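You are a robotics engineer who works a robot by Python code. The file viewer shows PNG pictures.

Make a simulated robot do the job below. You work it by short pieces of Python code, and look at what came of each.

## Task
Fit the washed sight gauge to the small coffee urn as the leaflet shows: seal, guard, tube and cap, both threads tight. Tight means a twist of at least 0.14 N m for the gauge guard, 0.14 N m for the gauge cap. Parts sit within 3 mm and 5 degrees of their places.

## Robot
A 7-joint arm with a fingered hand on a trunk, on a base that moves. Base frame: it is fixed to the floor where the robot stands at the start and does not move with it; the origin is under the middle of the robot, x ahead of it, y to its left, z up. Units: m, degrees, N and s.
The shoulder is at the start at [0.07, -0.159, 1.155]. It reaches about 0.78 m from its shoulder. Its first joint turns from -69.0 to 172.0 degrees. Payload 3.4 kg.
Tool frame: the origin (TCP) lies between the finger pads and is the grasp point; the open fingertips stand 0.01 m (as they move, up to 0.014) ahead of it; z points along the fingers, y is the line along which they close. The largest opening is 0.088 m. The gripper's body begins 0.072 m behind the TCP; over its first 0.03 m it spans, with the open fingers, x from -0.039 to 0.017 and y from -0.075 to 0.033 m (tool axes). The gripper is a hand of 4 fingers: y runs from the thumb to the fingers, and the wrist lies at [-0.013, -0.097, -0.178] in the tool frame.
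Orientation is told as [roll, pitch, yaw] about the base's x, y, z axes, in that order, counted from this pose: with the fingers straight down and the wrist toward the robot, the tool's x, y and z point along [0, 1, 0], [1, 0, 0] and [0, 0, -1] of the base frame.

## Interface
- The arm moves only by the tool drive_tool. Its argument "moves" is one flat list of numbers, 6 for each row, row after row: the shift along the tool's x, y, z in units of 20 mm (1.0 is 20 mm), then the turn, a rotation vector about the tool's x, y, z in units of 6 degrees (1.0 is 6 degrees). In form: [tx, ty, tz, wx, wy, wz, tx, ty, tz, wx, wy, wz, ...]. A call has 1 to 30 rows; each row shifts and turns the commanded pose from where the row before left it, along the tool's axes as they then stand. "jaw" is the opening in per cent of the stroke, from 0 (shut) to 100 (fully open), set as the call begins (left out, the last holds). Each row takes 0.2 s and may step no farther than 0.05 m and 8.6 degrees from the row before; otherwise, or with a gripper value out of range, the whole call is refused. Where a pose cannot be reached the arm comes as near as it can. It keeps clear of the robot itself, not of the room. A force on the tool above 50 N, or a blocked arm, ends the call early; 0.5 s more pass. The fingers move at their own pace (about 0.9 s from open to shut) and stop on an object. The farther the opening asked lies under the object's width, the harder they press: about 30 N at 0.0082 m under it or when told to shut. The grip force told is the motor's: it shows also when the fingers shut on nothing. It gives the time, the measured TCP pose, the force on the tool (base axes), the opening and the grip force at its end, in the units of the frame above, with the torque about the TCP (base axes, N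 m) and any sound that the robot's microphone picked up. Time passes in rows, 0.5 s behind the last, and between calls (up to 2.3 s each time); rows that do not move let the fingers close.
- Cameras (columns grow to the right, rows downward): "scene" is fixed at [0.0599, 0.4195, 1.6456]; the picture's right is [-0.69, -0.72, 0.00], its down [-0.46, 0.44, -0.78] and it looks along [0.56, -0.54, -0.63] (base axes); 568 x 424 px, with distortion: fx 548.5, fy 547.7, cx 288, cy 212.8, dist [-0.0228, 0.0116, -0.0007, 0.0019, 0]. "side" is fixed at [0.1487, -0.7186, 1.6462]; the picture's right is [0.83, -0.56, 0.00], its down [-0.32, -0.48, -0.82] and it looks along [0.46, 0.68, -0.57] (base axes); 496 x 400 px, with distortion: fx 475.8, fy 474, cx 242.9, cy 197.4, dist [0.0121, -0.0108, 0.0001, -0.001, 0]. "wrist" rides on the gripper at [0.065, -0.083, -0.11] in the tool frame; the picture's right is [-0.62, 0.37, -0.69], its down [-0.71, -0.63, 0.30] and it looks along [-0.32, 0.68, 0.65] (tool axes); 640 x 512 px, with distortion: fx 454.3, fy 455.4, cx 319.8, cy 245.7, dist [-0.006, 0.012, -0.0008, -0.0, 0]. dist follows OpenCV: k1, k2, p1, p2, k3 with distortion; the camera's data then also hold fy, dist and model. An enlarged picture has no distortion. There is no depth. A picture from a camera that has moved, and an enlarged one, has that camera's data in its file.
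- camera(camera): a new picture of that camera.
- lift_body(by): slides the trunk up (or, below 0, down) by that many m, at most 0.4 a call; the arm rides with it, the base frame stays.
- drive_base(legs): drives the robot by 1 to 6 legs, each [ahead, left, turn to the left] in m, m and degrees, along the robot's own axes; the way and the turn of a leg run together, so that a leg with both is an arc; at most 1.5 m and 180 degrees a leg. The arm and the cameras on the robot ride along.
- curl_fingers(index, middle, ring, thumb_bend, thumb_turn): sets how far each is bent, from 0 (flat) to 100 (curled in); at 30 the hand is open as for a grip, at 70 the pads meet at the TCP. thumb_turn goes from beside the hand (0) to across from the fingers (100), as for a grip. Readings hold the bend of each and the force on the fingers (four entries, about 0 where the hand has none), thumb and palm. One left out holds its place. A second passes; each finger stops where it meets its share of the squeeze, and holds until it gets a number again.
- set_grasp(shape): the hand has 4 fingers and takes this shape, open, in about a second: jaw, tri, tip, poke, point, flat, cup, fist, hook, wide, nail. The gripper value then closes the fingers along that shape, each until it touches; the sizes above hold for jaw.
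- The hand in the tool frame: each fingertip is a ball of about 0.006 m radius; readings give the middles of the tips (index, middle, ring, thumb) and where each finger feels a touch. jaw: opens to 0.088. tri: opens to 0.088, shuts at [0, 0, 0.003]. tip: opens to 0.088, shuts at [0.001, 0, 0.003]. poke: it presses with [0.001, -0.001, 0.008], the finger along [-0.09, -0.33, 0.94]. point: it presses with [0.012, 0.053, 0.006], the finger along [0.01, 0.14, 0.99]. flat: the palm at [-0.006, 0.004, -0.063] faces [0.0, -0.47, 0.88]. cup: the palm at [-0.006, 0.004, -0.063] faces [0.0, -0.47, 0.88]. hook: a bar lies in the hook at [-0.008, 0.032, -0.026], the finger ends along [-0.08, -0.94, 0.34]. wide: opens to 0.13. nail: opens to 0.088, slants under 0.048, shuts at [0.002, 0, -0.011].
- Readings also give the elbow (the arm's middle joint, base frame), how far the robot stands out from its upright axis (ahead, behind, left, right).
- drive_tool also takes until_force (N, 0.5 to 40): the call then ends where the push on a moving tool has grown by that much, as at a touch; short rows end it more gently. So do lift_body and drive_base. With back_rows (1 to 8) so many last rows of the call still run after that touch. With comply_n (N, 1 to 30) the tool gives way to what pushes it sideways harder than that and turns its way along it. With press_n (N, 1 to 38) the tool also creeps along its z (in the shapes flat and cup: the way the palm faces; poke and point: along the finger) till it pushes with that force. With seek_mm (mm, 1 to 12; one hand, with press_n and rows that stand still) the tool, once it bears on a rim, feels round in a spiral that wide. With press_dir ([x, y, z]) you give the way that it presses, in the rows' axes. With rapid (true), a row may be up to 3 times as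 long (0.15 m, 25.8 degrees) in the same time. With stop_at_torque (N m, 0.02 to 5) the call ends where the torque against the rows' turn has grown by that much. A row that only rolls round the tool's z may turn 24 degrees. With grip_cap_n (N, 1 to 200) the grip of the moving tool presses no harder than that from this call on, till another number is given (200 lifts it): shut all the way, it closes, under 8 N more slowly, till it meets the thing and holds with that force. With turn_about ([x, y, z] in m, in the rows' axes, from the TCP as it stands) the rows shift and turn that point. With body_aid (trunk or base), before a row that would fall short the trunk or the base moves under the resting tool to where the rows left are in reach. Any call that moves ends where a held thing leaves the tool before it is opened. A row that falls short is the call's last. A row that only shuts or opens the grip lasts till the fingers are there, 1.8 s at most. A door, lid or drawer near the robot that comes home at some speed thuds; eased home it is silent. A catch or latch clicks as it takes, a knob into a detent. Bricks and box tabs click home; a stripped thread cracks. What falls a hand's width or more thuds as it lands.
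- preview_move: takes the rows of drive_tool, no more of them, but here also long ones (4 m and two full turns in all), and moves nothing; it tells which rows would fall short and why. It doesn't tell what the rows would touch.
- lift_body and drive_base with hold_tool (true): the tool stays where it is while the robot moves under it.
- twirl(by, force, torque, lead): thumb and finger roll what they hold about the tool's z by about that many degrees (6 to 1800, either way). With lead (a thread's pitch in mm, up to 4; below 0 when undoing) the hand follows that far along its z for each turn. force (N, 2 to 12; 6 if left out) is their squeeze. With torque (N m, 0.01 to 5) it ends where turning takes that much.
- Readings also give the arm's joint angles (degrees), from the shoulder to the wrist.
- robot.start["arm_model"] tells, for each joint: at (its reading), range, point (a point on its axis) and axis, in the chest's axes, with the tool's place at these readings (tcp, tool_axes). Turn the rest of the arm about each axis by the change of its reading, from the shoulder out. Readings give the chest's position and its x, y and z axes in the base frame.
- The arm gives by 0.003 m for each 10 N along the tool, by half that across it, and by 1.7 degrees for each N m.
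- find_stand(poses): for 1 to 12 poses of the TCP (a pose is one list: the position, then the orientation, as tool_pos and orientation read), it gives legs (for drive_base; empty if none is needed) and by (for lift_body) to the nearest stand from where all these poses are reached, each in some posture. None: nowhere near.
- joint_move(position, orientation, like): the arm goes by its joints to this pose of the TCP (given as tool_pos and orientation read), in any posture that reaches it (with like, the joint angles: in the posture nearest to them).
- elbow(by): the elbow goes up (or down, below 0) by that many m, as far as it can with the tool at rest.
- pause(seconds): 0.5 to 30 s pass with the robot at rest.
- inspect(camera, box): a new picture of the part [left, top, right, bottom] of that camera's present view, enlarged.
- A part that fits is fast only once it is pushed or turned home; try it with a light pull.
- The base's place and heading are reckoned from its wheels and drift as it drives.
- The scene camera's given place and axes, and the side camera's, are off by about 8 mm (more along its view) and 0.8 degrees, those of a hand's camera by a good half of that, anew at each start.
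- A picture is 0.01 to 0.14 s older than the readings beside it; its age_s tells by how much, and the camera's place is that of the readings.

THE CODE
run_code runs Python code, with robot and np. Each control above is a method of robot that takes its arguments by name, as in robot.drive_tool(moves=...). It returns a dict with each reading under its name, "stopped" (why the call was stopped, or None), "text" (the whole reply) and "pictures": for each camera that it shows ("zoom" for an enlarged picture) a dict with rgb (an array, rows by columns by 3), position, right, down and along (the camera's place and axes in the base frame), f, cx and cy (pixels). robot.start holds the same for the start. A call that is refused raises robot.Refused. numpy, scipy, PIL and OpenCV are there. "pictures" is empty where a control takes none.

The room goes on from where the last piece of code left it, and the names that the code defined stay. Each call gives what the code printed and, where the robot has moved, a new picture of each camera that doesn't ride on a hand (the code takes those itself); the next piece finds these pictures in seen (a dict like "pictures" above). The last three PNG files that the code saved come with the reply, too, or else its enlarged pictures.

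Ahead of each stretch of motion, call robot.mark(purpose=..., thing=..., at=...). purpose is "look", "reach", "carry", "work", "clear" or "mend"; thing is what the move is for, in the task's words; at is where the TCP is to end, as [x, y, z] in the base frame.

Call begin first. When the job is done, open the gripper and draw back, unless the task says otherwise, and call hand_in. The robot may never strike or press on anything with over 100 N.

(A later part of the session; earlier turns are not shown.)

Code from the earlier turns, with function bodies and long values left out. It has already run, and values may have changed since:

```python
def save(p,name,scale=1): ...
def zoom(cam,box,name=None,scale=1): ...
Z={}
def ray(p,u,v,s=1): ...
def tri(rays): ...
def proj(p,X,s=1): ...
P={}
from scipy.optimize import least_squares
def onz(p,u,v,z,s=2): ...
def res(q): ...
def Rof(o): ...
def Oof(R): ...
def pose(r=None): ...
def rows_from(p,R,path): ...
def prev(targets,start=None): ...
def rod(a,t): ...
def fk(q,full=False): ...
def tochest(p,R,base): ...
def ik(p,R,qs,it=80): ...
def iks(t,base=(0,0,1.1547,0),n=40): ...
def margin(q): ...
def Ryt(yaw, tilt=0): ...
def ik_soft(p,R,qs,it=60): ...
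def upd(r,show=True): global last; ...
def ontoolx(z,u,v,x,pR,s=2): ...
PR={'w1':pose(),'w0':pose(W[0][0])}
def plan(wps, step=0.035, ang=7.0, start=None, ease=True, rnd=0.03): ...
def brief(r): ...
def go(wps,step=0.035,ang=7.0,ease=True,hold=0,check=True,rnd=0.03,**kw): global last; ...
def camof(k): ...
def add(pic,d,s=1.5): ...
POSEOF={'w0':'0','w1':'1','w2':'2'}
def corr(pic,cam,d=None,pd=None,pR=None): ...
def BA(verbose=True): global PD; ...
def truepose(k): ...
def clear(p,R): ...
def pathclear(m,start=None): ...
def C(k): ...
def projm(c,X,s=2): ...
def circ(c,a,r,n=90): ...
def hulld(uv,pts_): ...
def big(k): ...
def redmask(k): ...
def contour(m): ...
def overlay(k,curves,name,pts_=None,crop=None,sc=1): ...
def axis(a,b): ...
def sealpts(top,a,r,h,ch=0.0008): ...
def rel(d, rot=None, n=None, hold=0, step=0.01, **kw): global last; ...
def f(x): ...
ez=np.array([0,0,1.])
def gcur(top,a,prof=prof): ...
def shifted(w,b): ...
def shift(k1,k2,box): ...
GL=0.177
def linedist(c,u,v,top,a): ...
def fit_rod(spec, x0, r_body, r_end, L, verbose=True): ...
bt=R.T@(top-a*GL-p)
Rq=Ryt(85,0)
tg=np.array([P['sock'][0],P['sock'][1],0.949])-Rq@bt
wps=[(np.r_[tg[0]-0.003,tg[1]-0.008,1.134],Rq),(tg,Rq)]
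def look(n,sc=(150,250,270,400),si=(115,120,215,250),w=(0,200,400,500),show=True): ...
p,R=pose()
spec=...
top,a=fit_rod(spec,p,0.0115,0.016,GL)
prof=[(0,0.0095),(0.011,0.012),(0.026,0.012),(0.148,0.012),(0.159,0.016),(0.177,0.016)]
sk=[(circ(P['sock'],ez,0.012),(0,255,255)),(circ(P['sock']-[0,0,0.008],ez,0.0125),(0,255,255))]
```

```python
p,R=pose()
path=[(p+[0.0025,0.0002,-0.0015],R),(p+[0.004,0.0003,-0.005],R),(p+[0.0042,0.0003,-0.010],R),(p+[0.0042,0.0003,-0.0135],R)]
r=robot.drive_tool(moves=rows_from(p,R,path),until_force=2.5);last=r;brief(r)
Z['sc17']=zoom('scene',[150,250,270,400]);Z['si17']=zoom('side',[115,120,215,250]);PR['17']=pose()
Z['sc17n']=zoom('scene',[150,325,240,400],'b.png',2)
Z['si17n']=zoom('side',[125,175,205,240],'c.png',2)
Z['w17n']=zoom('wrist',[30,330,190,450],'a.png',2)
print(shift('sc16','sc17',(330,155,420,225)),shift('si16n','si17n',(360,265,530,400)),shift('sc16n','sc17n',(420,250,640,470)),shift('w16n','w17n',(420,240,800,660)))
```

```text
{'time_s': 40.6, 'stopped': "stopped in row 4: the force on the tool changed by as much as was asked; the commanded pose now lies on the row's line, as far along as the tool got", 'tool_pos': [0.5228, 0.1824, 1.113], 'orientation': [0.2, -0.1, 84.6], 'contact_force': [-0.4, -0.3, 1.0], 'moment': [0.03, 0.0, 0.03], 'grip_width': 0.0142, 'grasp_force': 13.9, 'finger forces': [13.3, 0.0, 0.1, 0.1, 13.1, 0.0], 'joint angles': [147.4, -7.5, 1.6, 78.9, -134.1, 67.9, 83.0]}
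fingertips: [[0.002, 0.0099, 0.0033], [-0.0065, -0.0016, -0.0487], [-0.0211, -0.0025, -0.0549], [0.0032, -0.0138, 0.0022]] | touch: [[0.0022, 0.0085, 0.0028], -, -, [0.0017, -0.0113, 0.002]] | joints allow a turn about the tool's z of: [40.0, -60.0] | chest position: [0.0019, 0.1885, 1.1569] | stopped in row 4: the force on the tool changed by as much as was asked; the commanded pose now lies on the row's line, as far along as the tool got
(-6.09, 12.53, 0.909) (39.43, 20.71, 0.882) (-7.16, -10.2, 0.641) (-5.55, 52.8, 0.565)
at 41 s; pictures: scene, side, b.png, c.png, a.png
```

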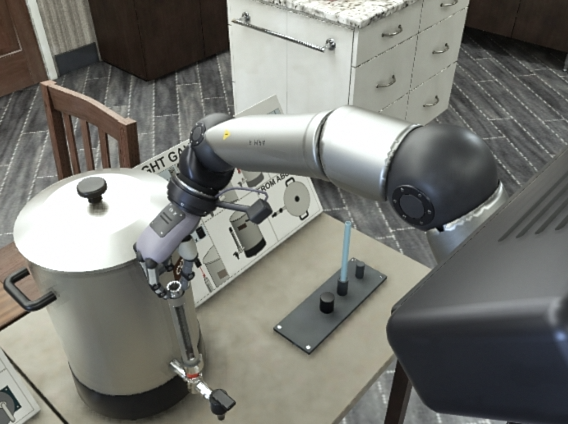

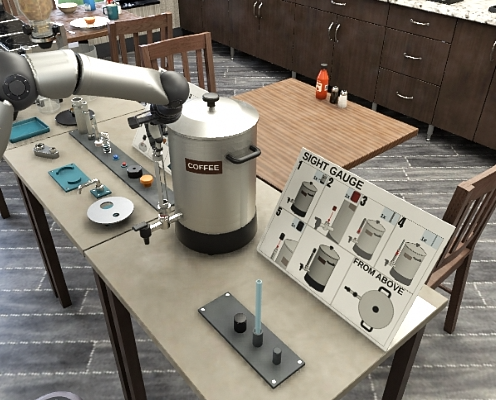

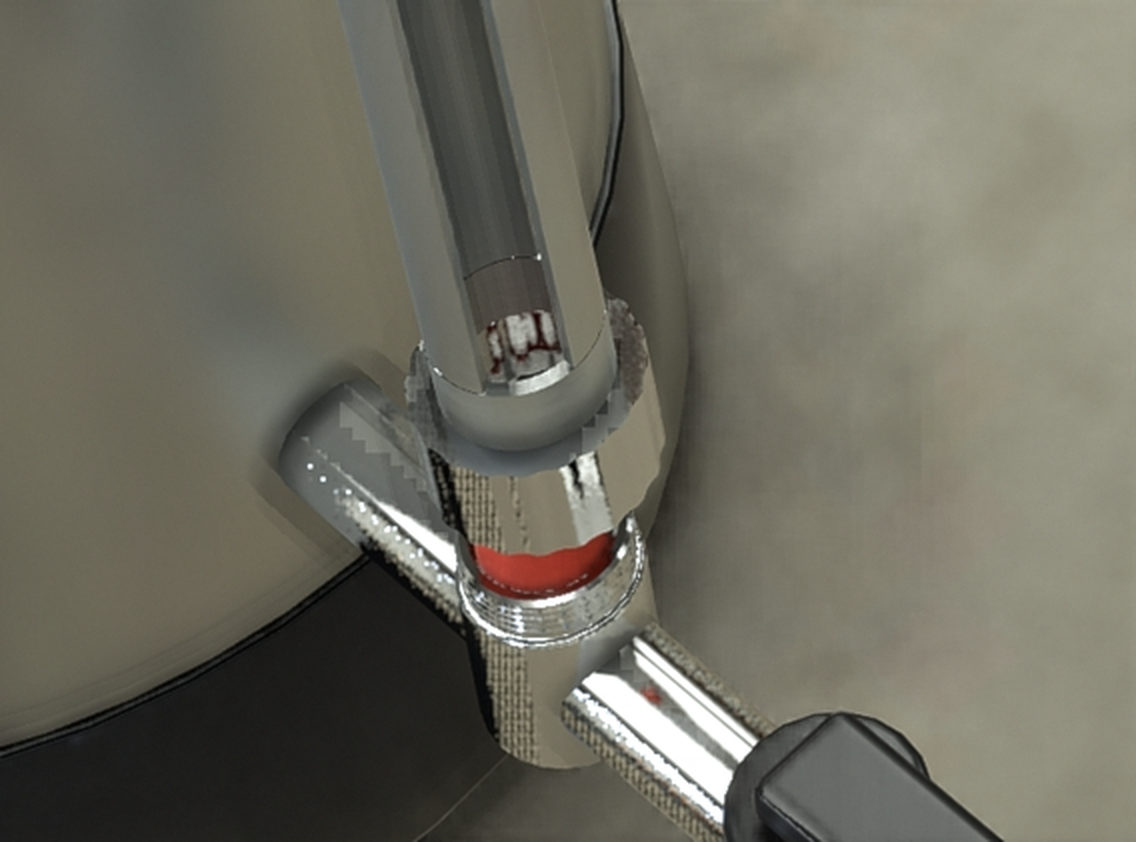

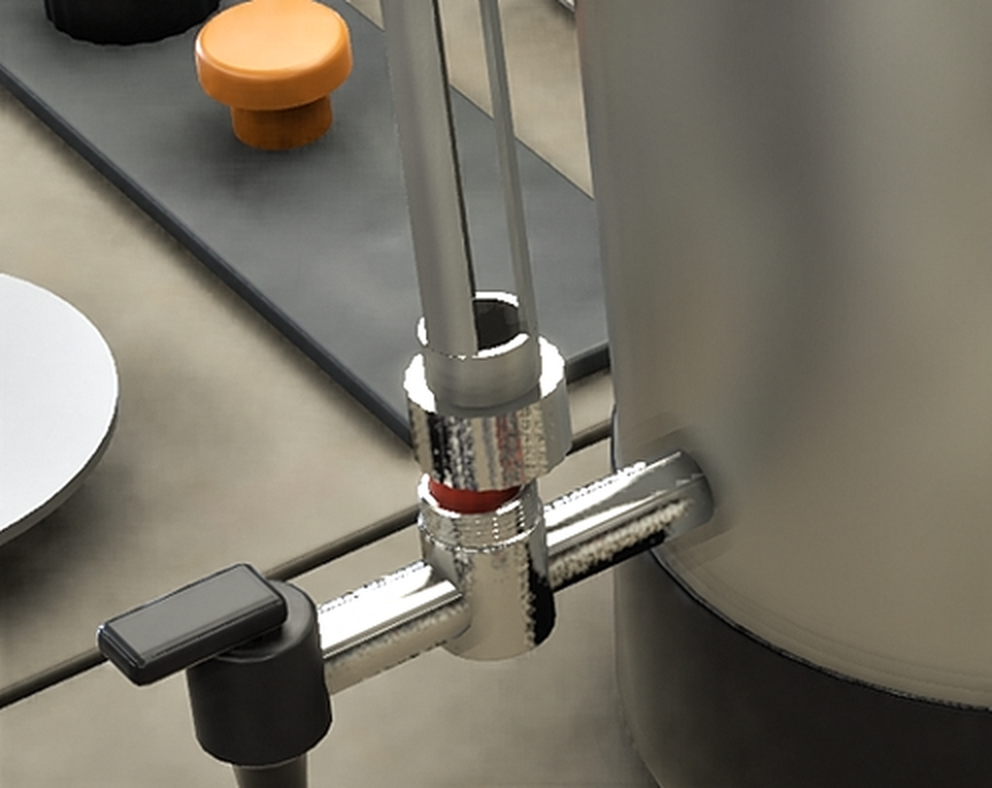

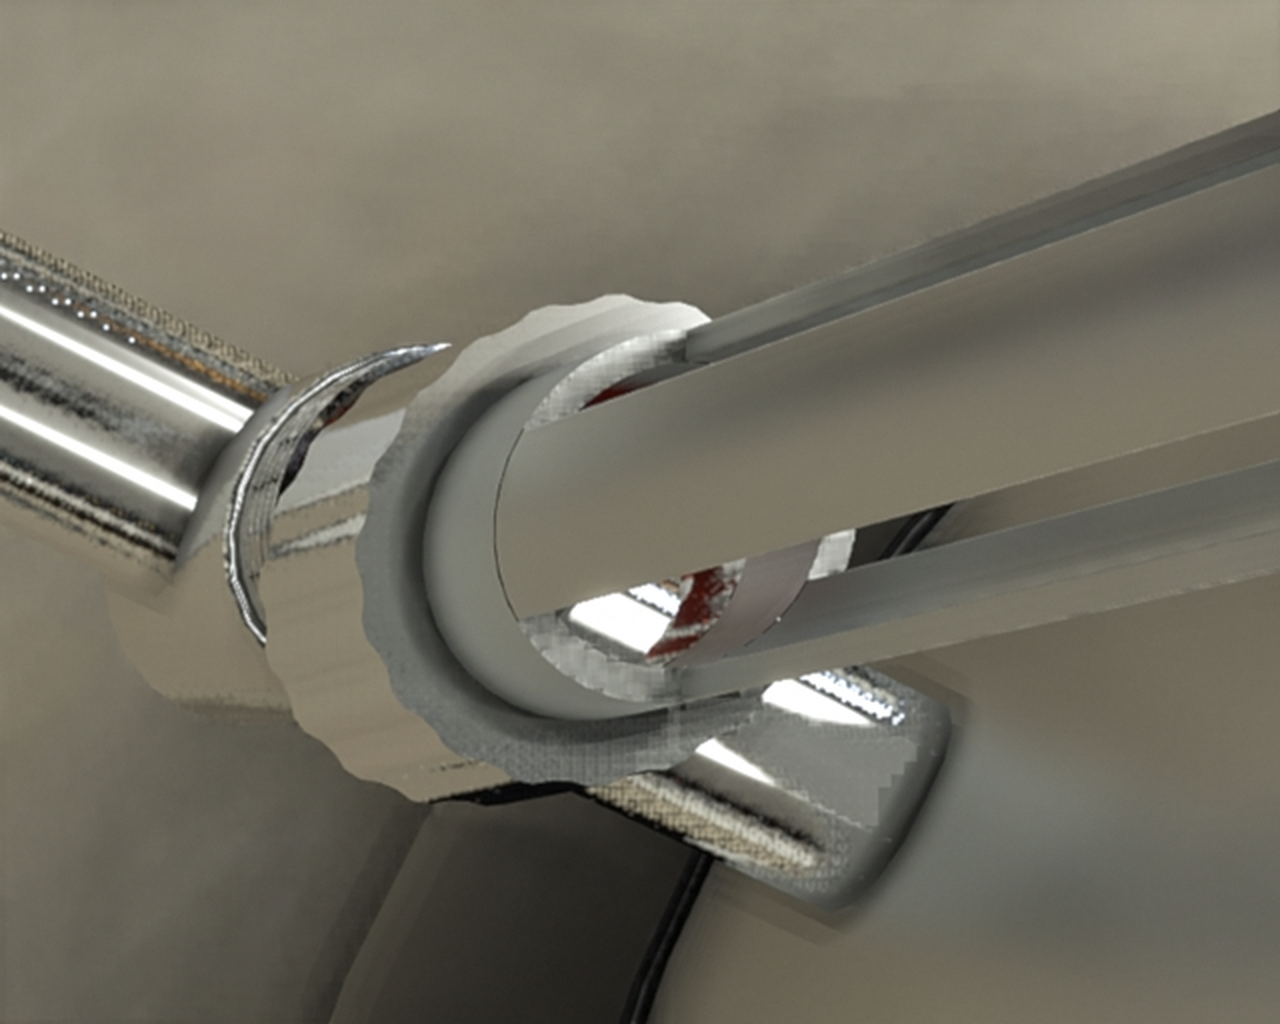

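```python
p,R=pose()
spec={'sc17':dict(top=(367,203.5)),'sc17n':dict(edges=[(340,5),(421,340),(536,5),(606,305)],end=[(665,455),(530,555),(441,515),(590,543)]),
'si17n':dict(edges=[(385,5),(418,310),(500,5),(535,320)],end=[(415,450),(571,445),(490,490),(440,483),(545,474)])}
top,a=fit_rod(spec,p,0.0115,0.016,GL)
print('offset of bottom',top-a*GL-P['sock'],'top',top-P['sock'],'top in tool',R.T@(top-p))
overlay('sc17n',gcur(top,a,prof)+sk,'b.png',None,(350,200,750,700),2);overlay('si17n',gcur(top,a,prof)+sk,'c.png',None,(320,220,600,600),3)
Z['w17']=zoom('wrist',[200,260,400,420],'a.png',2)
```

```text
top [0.5203 0.1819 1.1167] tilt [0.55 1.69] bottom [0.5186 0.1767 0.9398] res [-0.2  -0.53  0.09  0.71  0.13  0.49  0.13 -0.32 -0.07 -0.06 -0.91  0.25 -0.07 -0.29 -0.05 -0.09 -0.09  0.07 -0.18]
offset of bottom [ 0.003  -0.0037  0.0105] top [0.0047 0.0015 0.1874] top in tool [ 0.0024 -0.0007 -0.0037]
at 41 s; pictures: b.png, c.png, a.png
```

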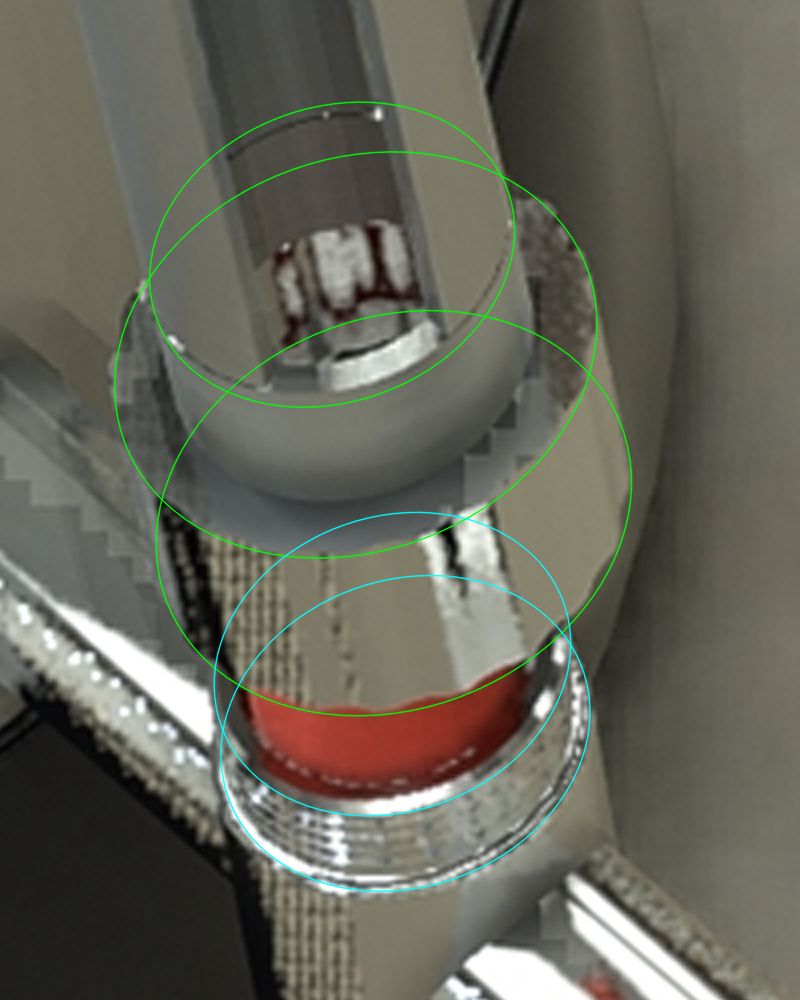

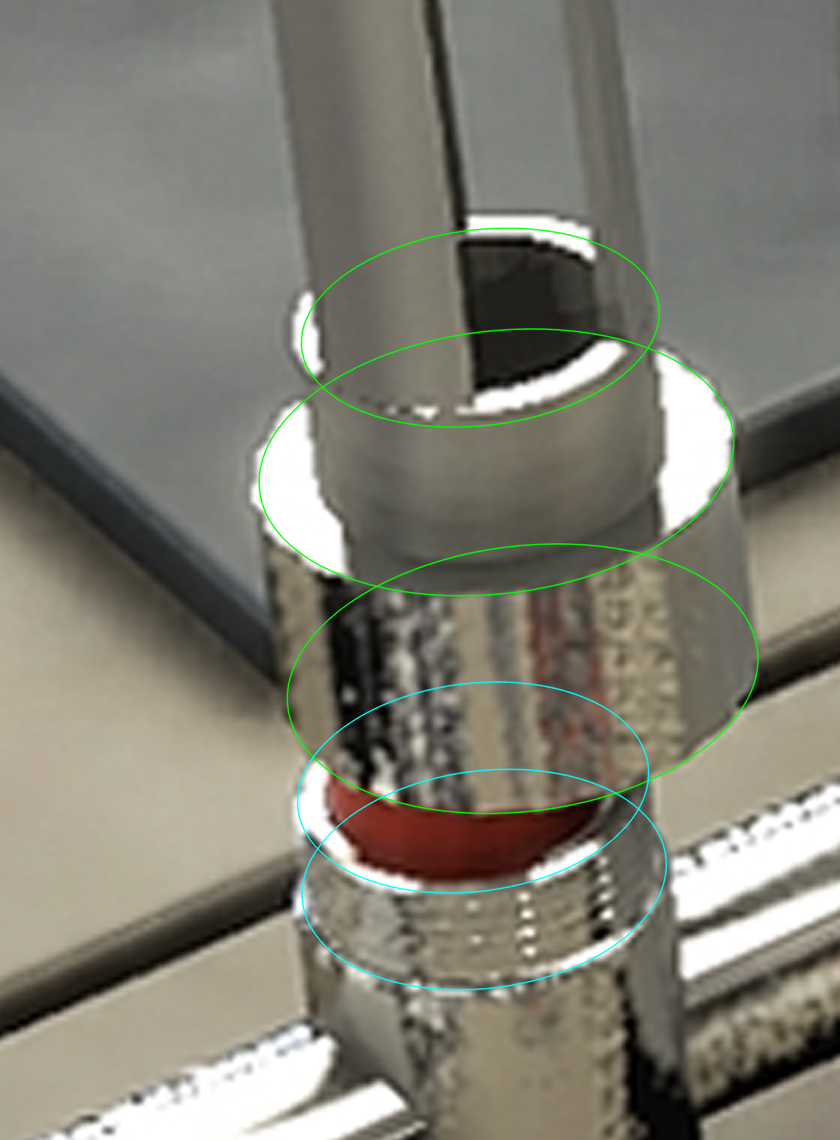

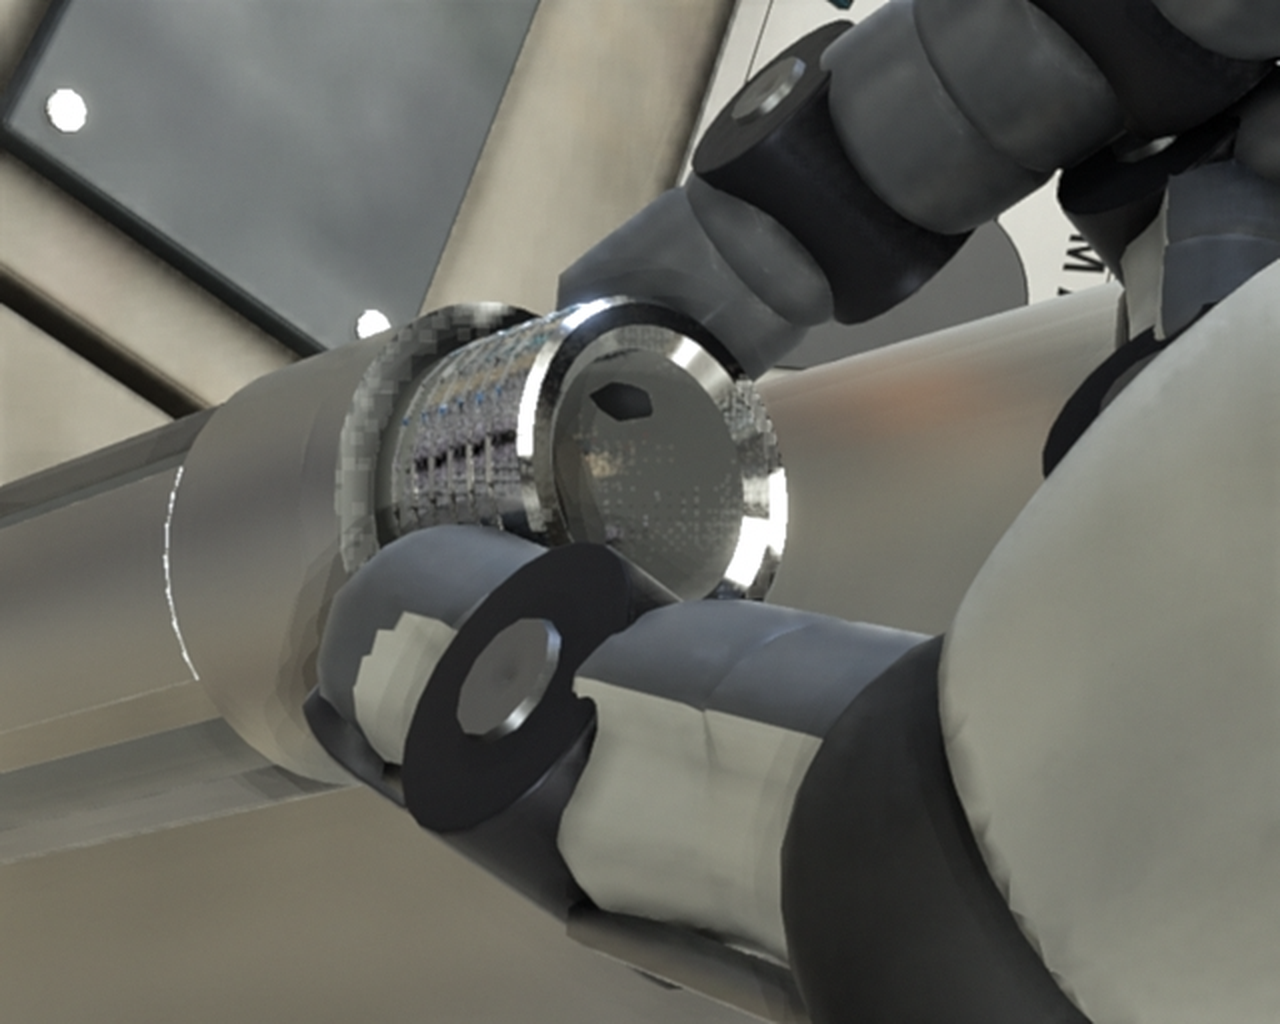

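```python
p,R=pose()
path=[(p+[-0.0005,0.0005,0.0015],R),(p+[-0.0015,0.0015,0.002],R),(p+[-0.0025,0.0025,0.002],R),(p+[-0.003,0.003,0.0015],R),(p+[-0.003,0.003,0.0015],R)]
r=robot.drive_tool(moves=rows_from(p,R,path));last=r;brief(r)
def nutlook(n,ref=17):
    Z['sc%d'%n]=zoom('scene',[150,250,270,400]);PR[str(n)]=pose()
    Z['sc%dn'%n]=zoom('scene',[150,325,240,400],'b.png',2)
    Z['si%dn'%n]=zoom('side',[125,175,205,240],'c.png',2)
    Z['w%dn'%n]=zoom('wrist',[30,330,190,450],'a.png',2)
    print(shift('sc17','sc%d'%n,(325,168,412,238)),shift('si17n','si%dn'%n,(400,290,570,420)),shift('sc17n','sc%dn'%n,(412,240,630,460)),shift('w17n','w%dn'%n,(420,290,800,720)))
nutlook(18)
```

```text
{'time_s': 41.7, 'stopped': None, 'tool_pos': [0.5188, 0.1856, 1.1158], 'orientation': [0.2, 0.0, 84.6], 'contact_force': [-0.2, 1.1, -1.4], 'moment': [0.02, -0.02, 0.01], 'grip_width': 0.0141, 'grasp_force': 13.9, 'finger forces': [12.8, 0.0, 0.0, 0.0, 12.9, 0.0], 'joint angles': [148.1, -7.9, 1.9, 79.6, -133.8, 67.7, 83.2]}
fingertips: [[0.0027, 0.0105, 0.0025], [-0.0065, -0.0016, -0.0487], [-0.0211, -0.0025, -0.0549], [0.0021, -0.0141, 0.0021]] | touch: [[0.0015, 0.0076, 0.0033], -, -, [0.0016, -0.0107, 0.0019]] | joints allow a turn about the tool's z of: [40.0, -60.0] | chest position: [0.0019, 0.1885, 1.157]
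(-5.47, 7.93, 0.953) (-21.28, -6.26, 0.936) (0.09, 21.24, 0.569) (-10.49, -0.38, 0.629)
at 42 s; pictures: scene, side, b.png, c.png, a.png
```

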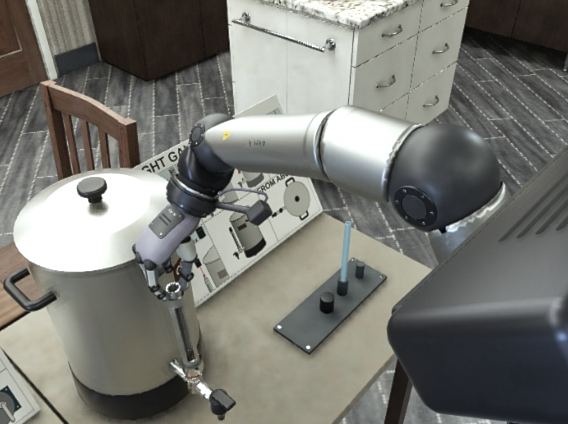

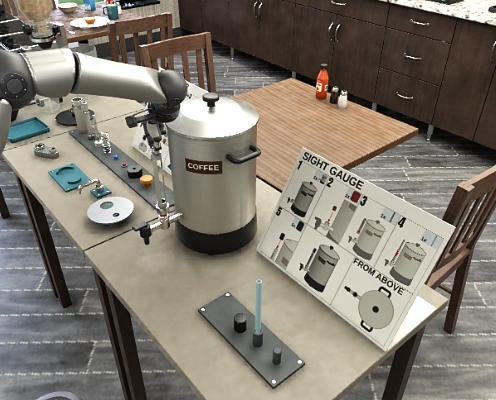

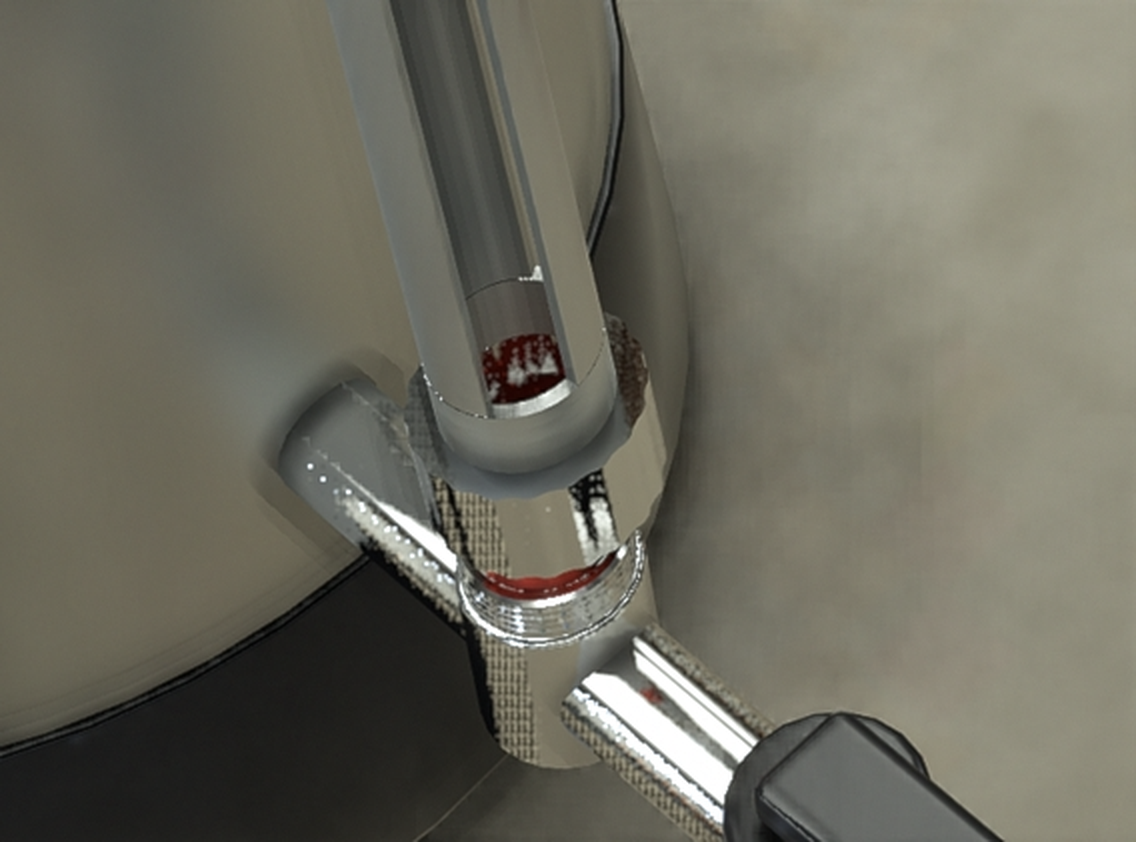

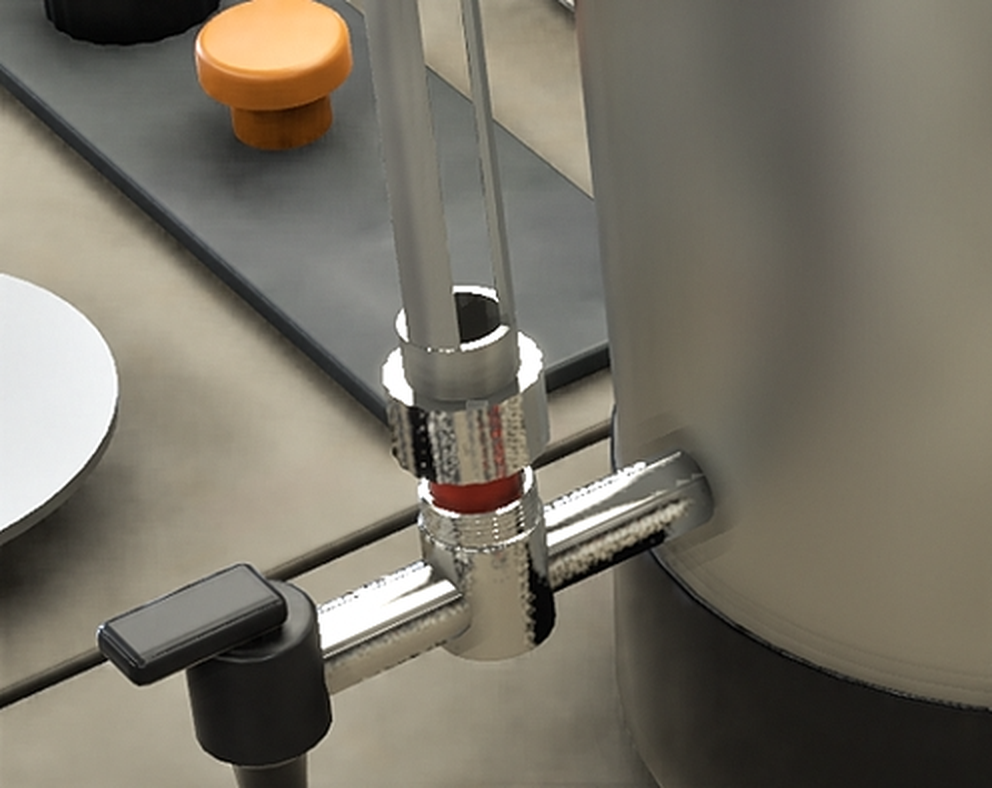

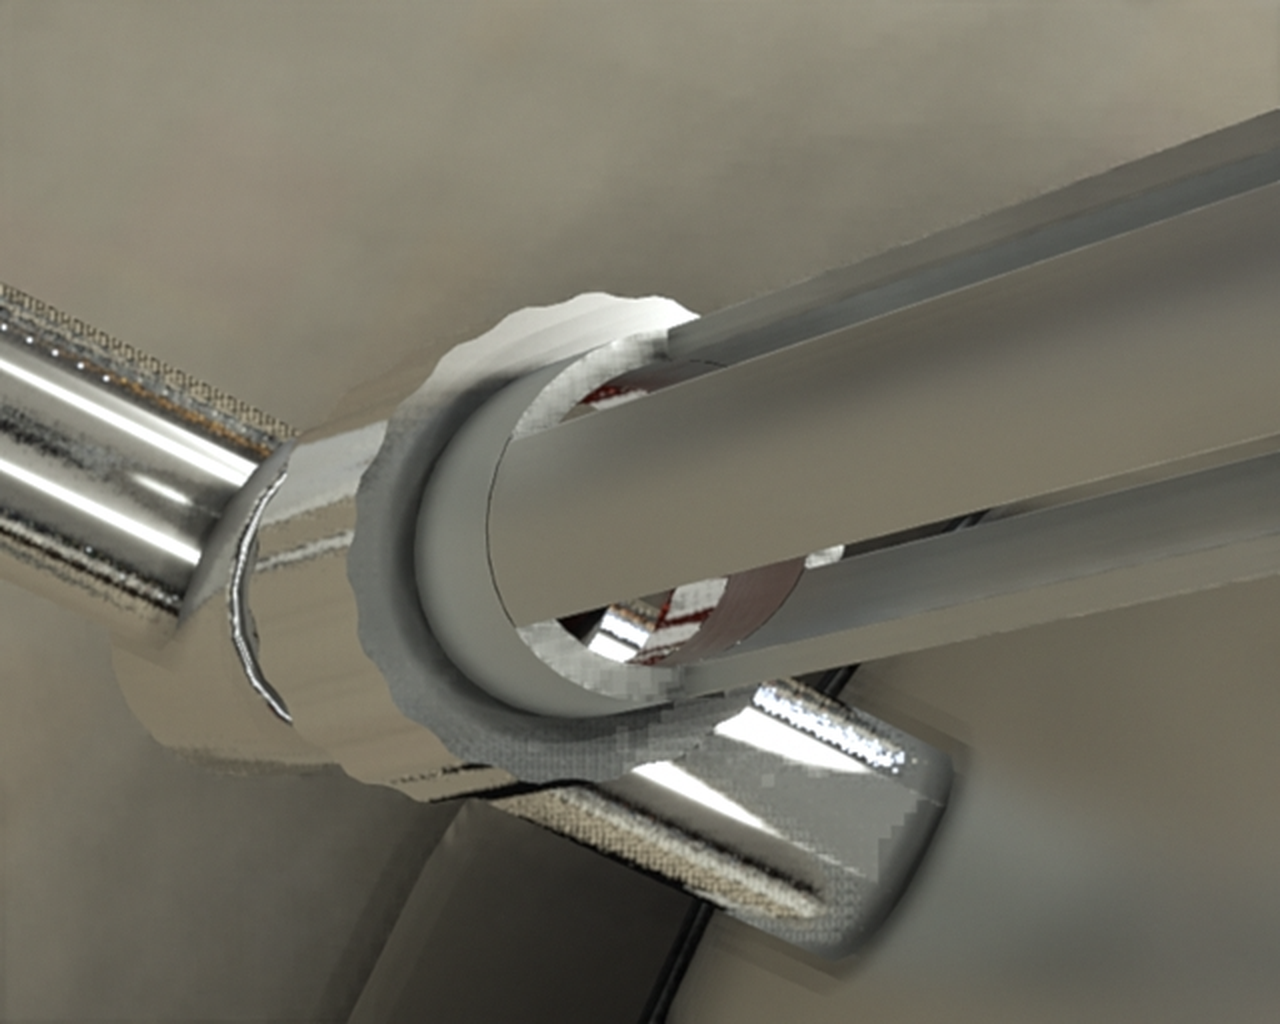

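```python
def disp(X0,sh):
    def f(d): return np.concatenate([proj(C(k),X0+d,2)[0]-proj(C(k),X0,2)[0]-np.array(s_[:2]) for k,s_ in sh.items()])
    s=least_squares(f,np.zeros(3),x_scale=0.001);return s.x
N17=top-a*(GL-0.022);B17=top-a*GL
d=disp(N17,{'sc17n':(0.09,21.24),'si17n':(-21.28,-6.26)});off=B17+d-P['sock'];print(off)
p,R=pose();c=np.r_[-off[:2],0];c=np.clip(c,-0.0015,0.0015)
path=[(p+c+[0,0,-0.0025*i],R) for i in range(1,9)]
r=robot.drive_tool(moves=rows_from(p,R,path),until_force=3);last=r;brief(r)
nutlook(19)
```

```text
[-0.0006 -0.0013  0.0119]
{'time_s': 43.8, 'stopped': "stopped in row 8: the force on the tool changed by as much as was asked; the commanded pose now lies on the row's line, as far along as the tool got", 'tool_pos': [0.518, 0.1839, 1.1002], 'orientation': [0.2, -0.1, 84.6], 'contact_force': [-0.7, -2.9, -1.0], 'moment': [-0.01, -0.01, 0.03], 'grip_width': 0.0136, 'grasp_force': 13.8, 'finger forces': [10.7, 0.0, 0.0, 0.1, 13.6, 0.0], 'joint angles': [147.2, -8.1, 1.9, 81.2, -133.0, 65.9, 81.4]}
fingertips: [[0.0021, 0.0088, 0.0026], [-0.0065, -0.0016, -0.0487], [-0.0211, -0.0025, -0.0549], [0.0007, -0.0156, 0.0025]] | touch: [[0.0017, 0.0064, 0.0026], -, -, [0.001, -0.0131, 0.0018]] | joints allow a turn about the tool's z of: [40.0, -60.0] | chest position: [0.0013, 0.1887, 1.1566] | stopped in row 8: the force on the tool changed by as much as was asked; the commanded pose now lies on the row's line, as far along as the tool got
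(16.54, 48.96, 0.916) (-18.75, 48.98, 0.854) (0.89, 98.02, 0.494) (25.28, -33.79, 0.42)
at 44 s; pictures: scene, side, b.png, c.png, a.png
```

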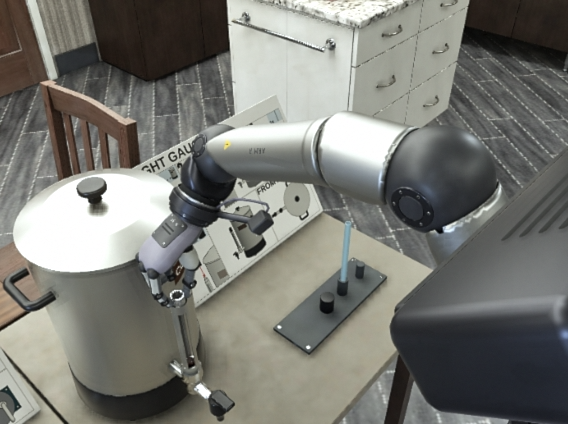

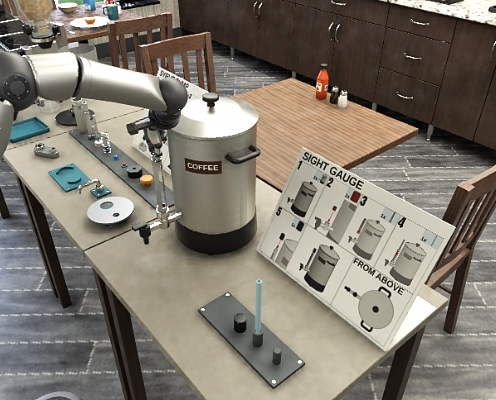

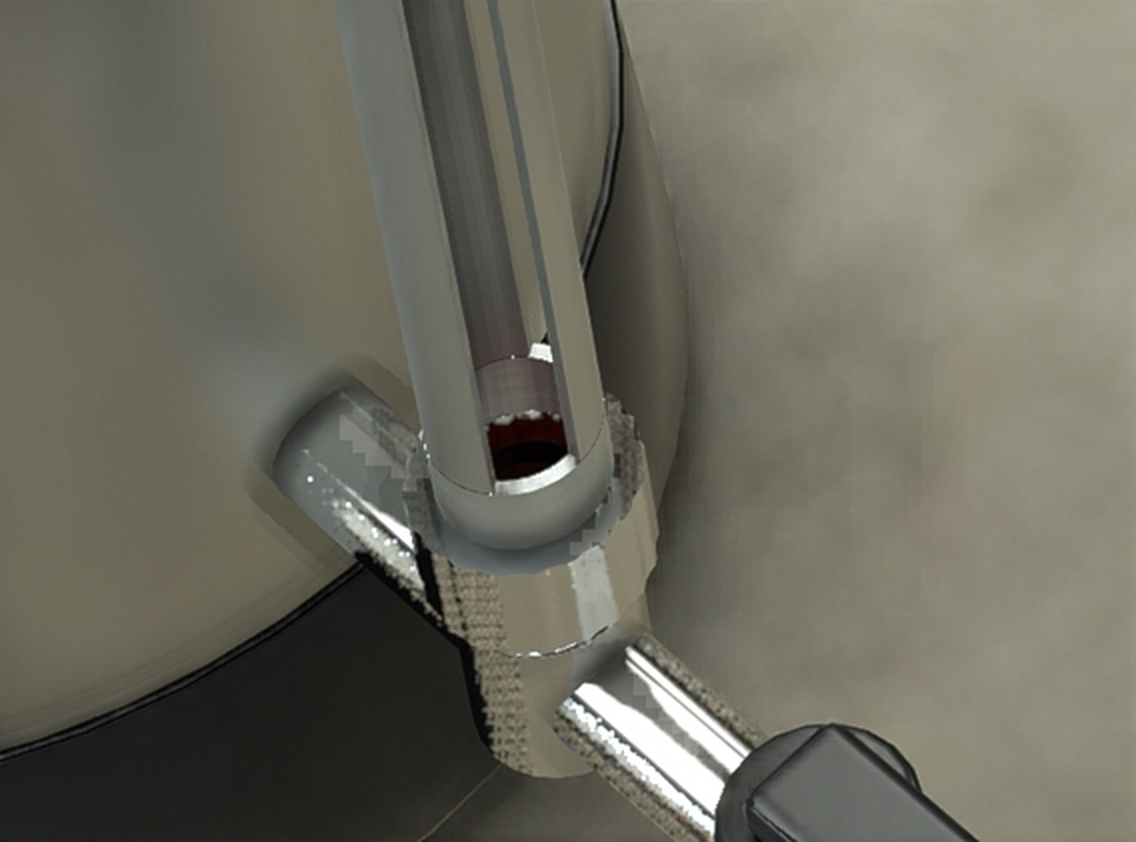

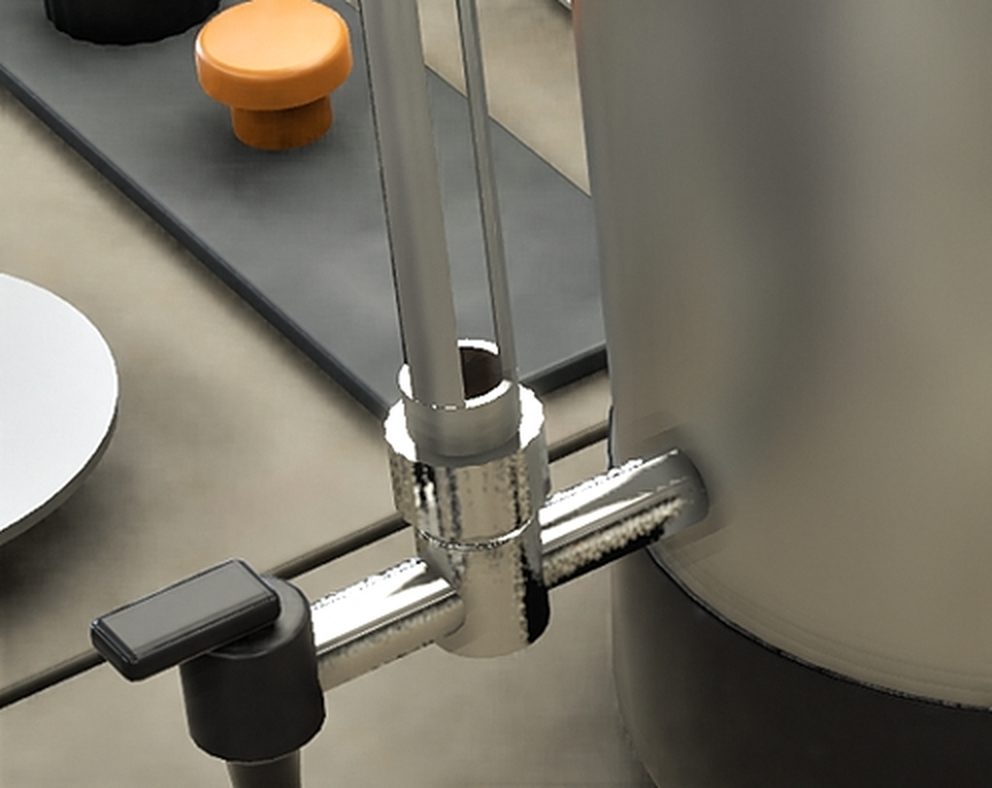

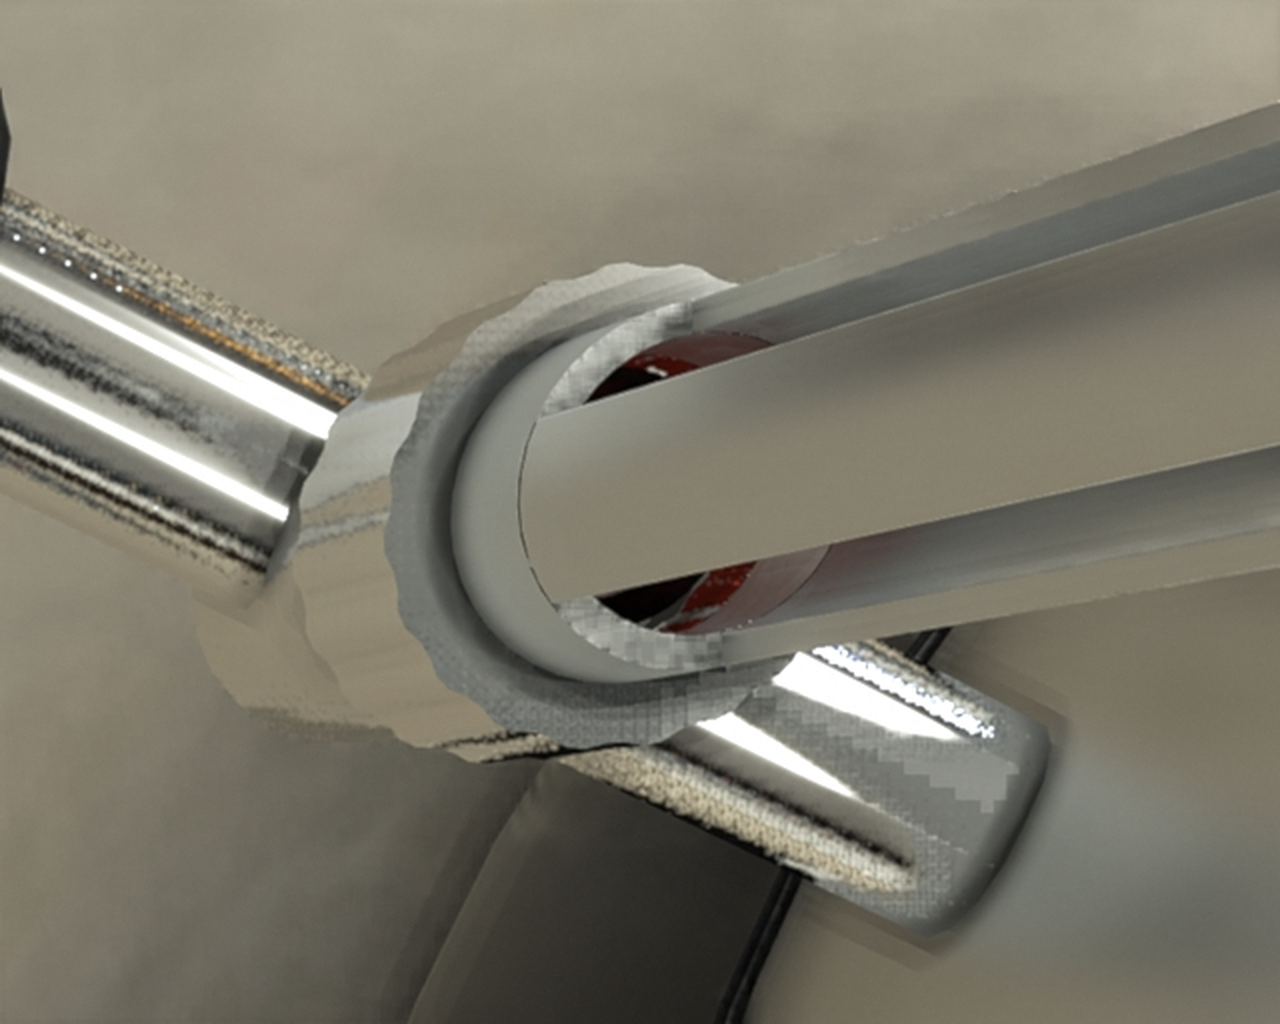

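```python
p,R=pose()
dS=disp(P['sock']-[0.06,0,0.01],{'sc17n':shift('sc17n','sc19n',(720,705,960,830)),'si17n':shift('si17n','si19n',(90,555,340,770))});print('faucet end moved',dS)
Z['sc19t']=zoom('scene',[135,260,225,330],'b.png',2)
Z['si19t']=zoom('side',[115,110,205,180],'c.png',2)
Z['w19t']=zoom('wrist',[200,260,400,420],'a.png',2)
```

```text
faucet end moved [-0.0006  0.0018  0.    ]
at 44 s; pictures: b.png, c.png, a.png
```

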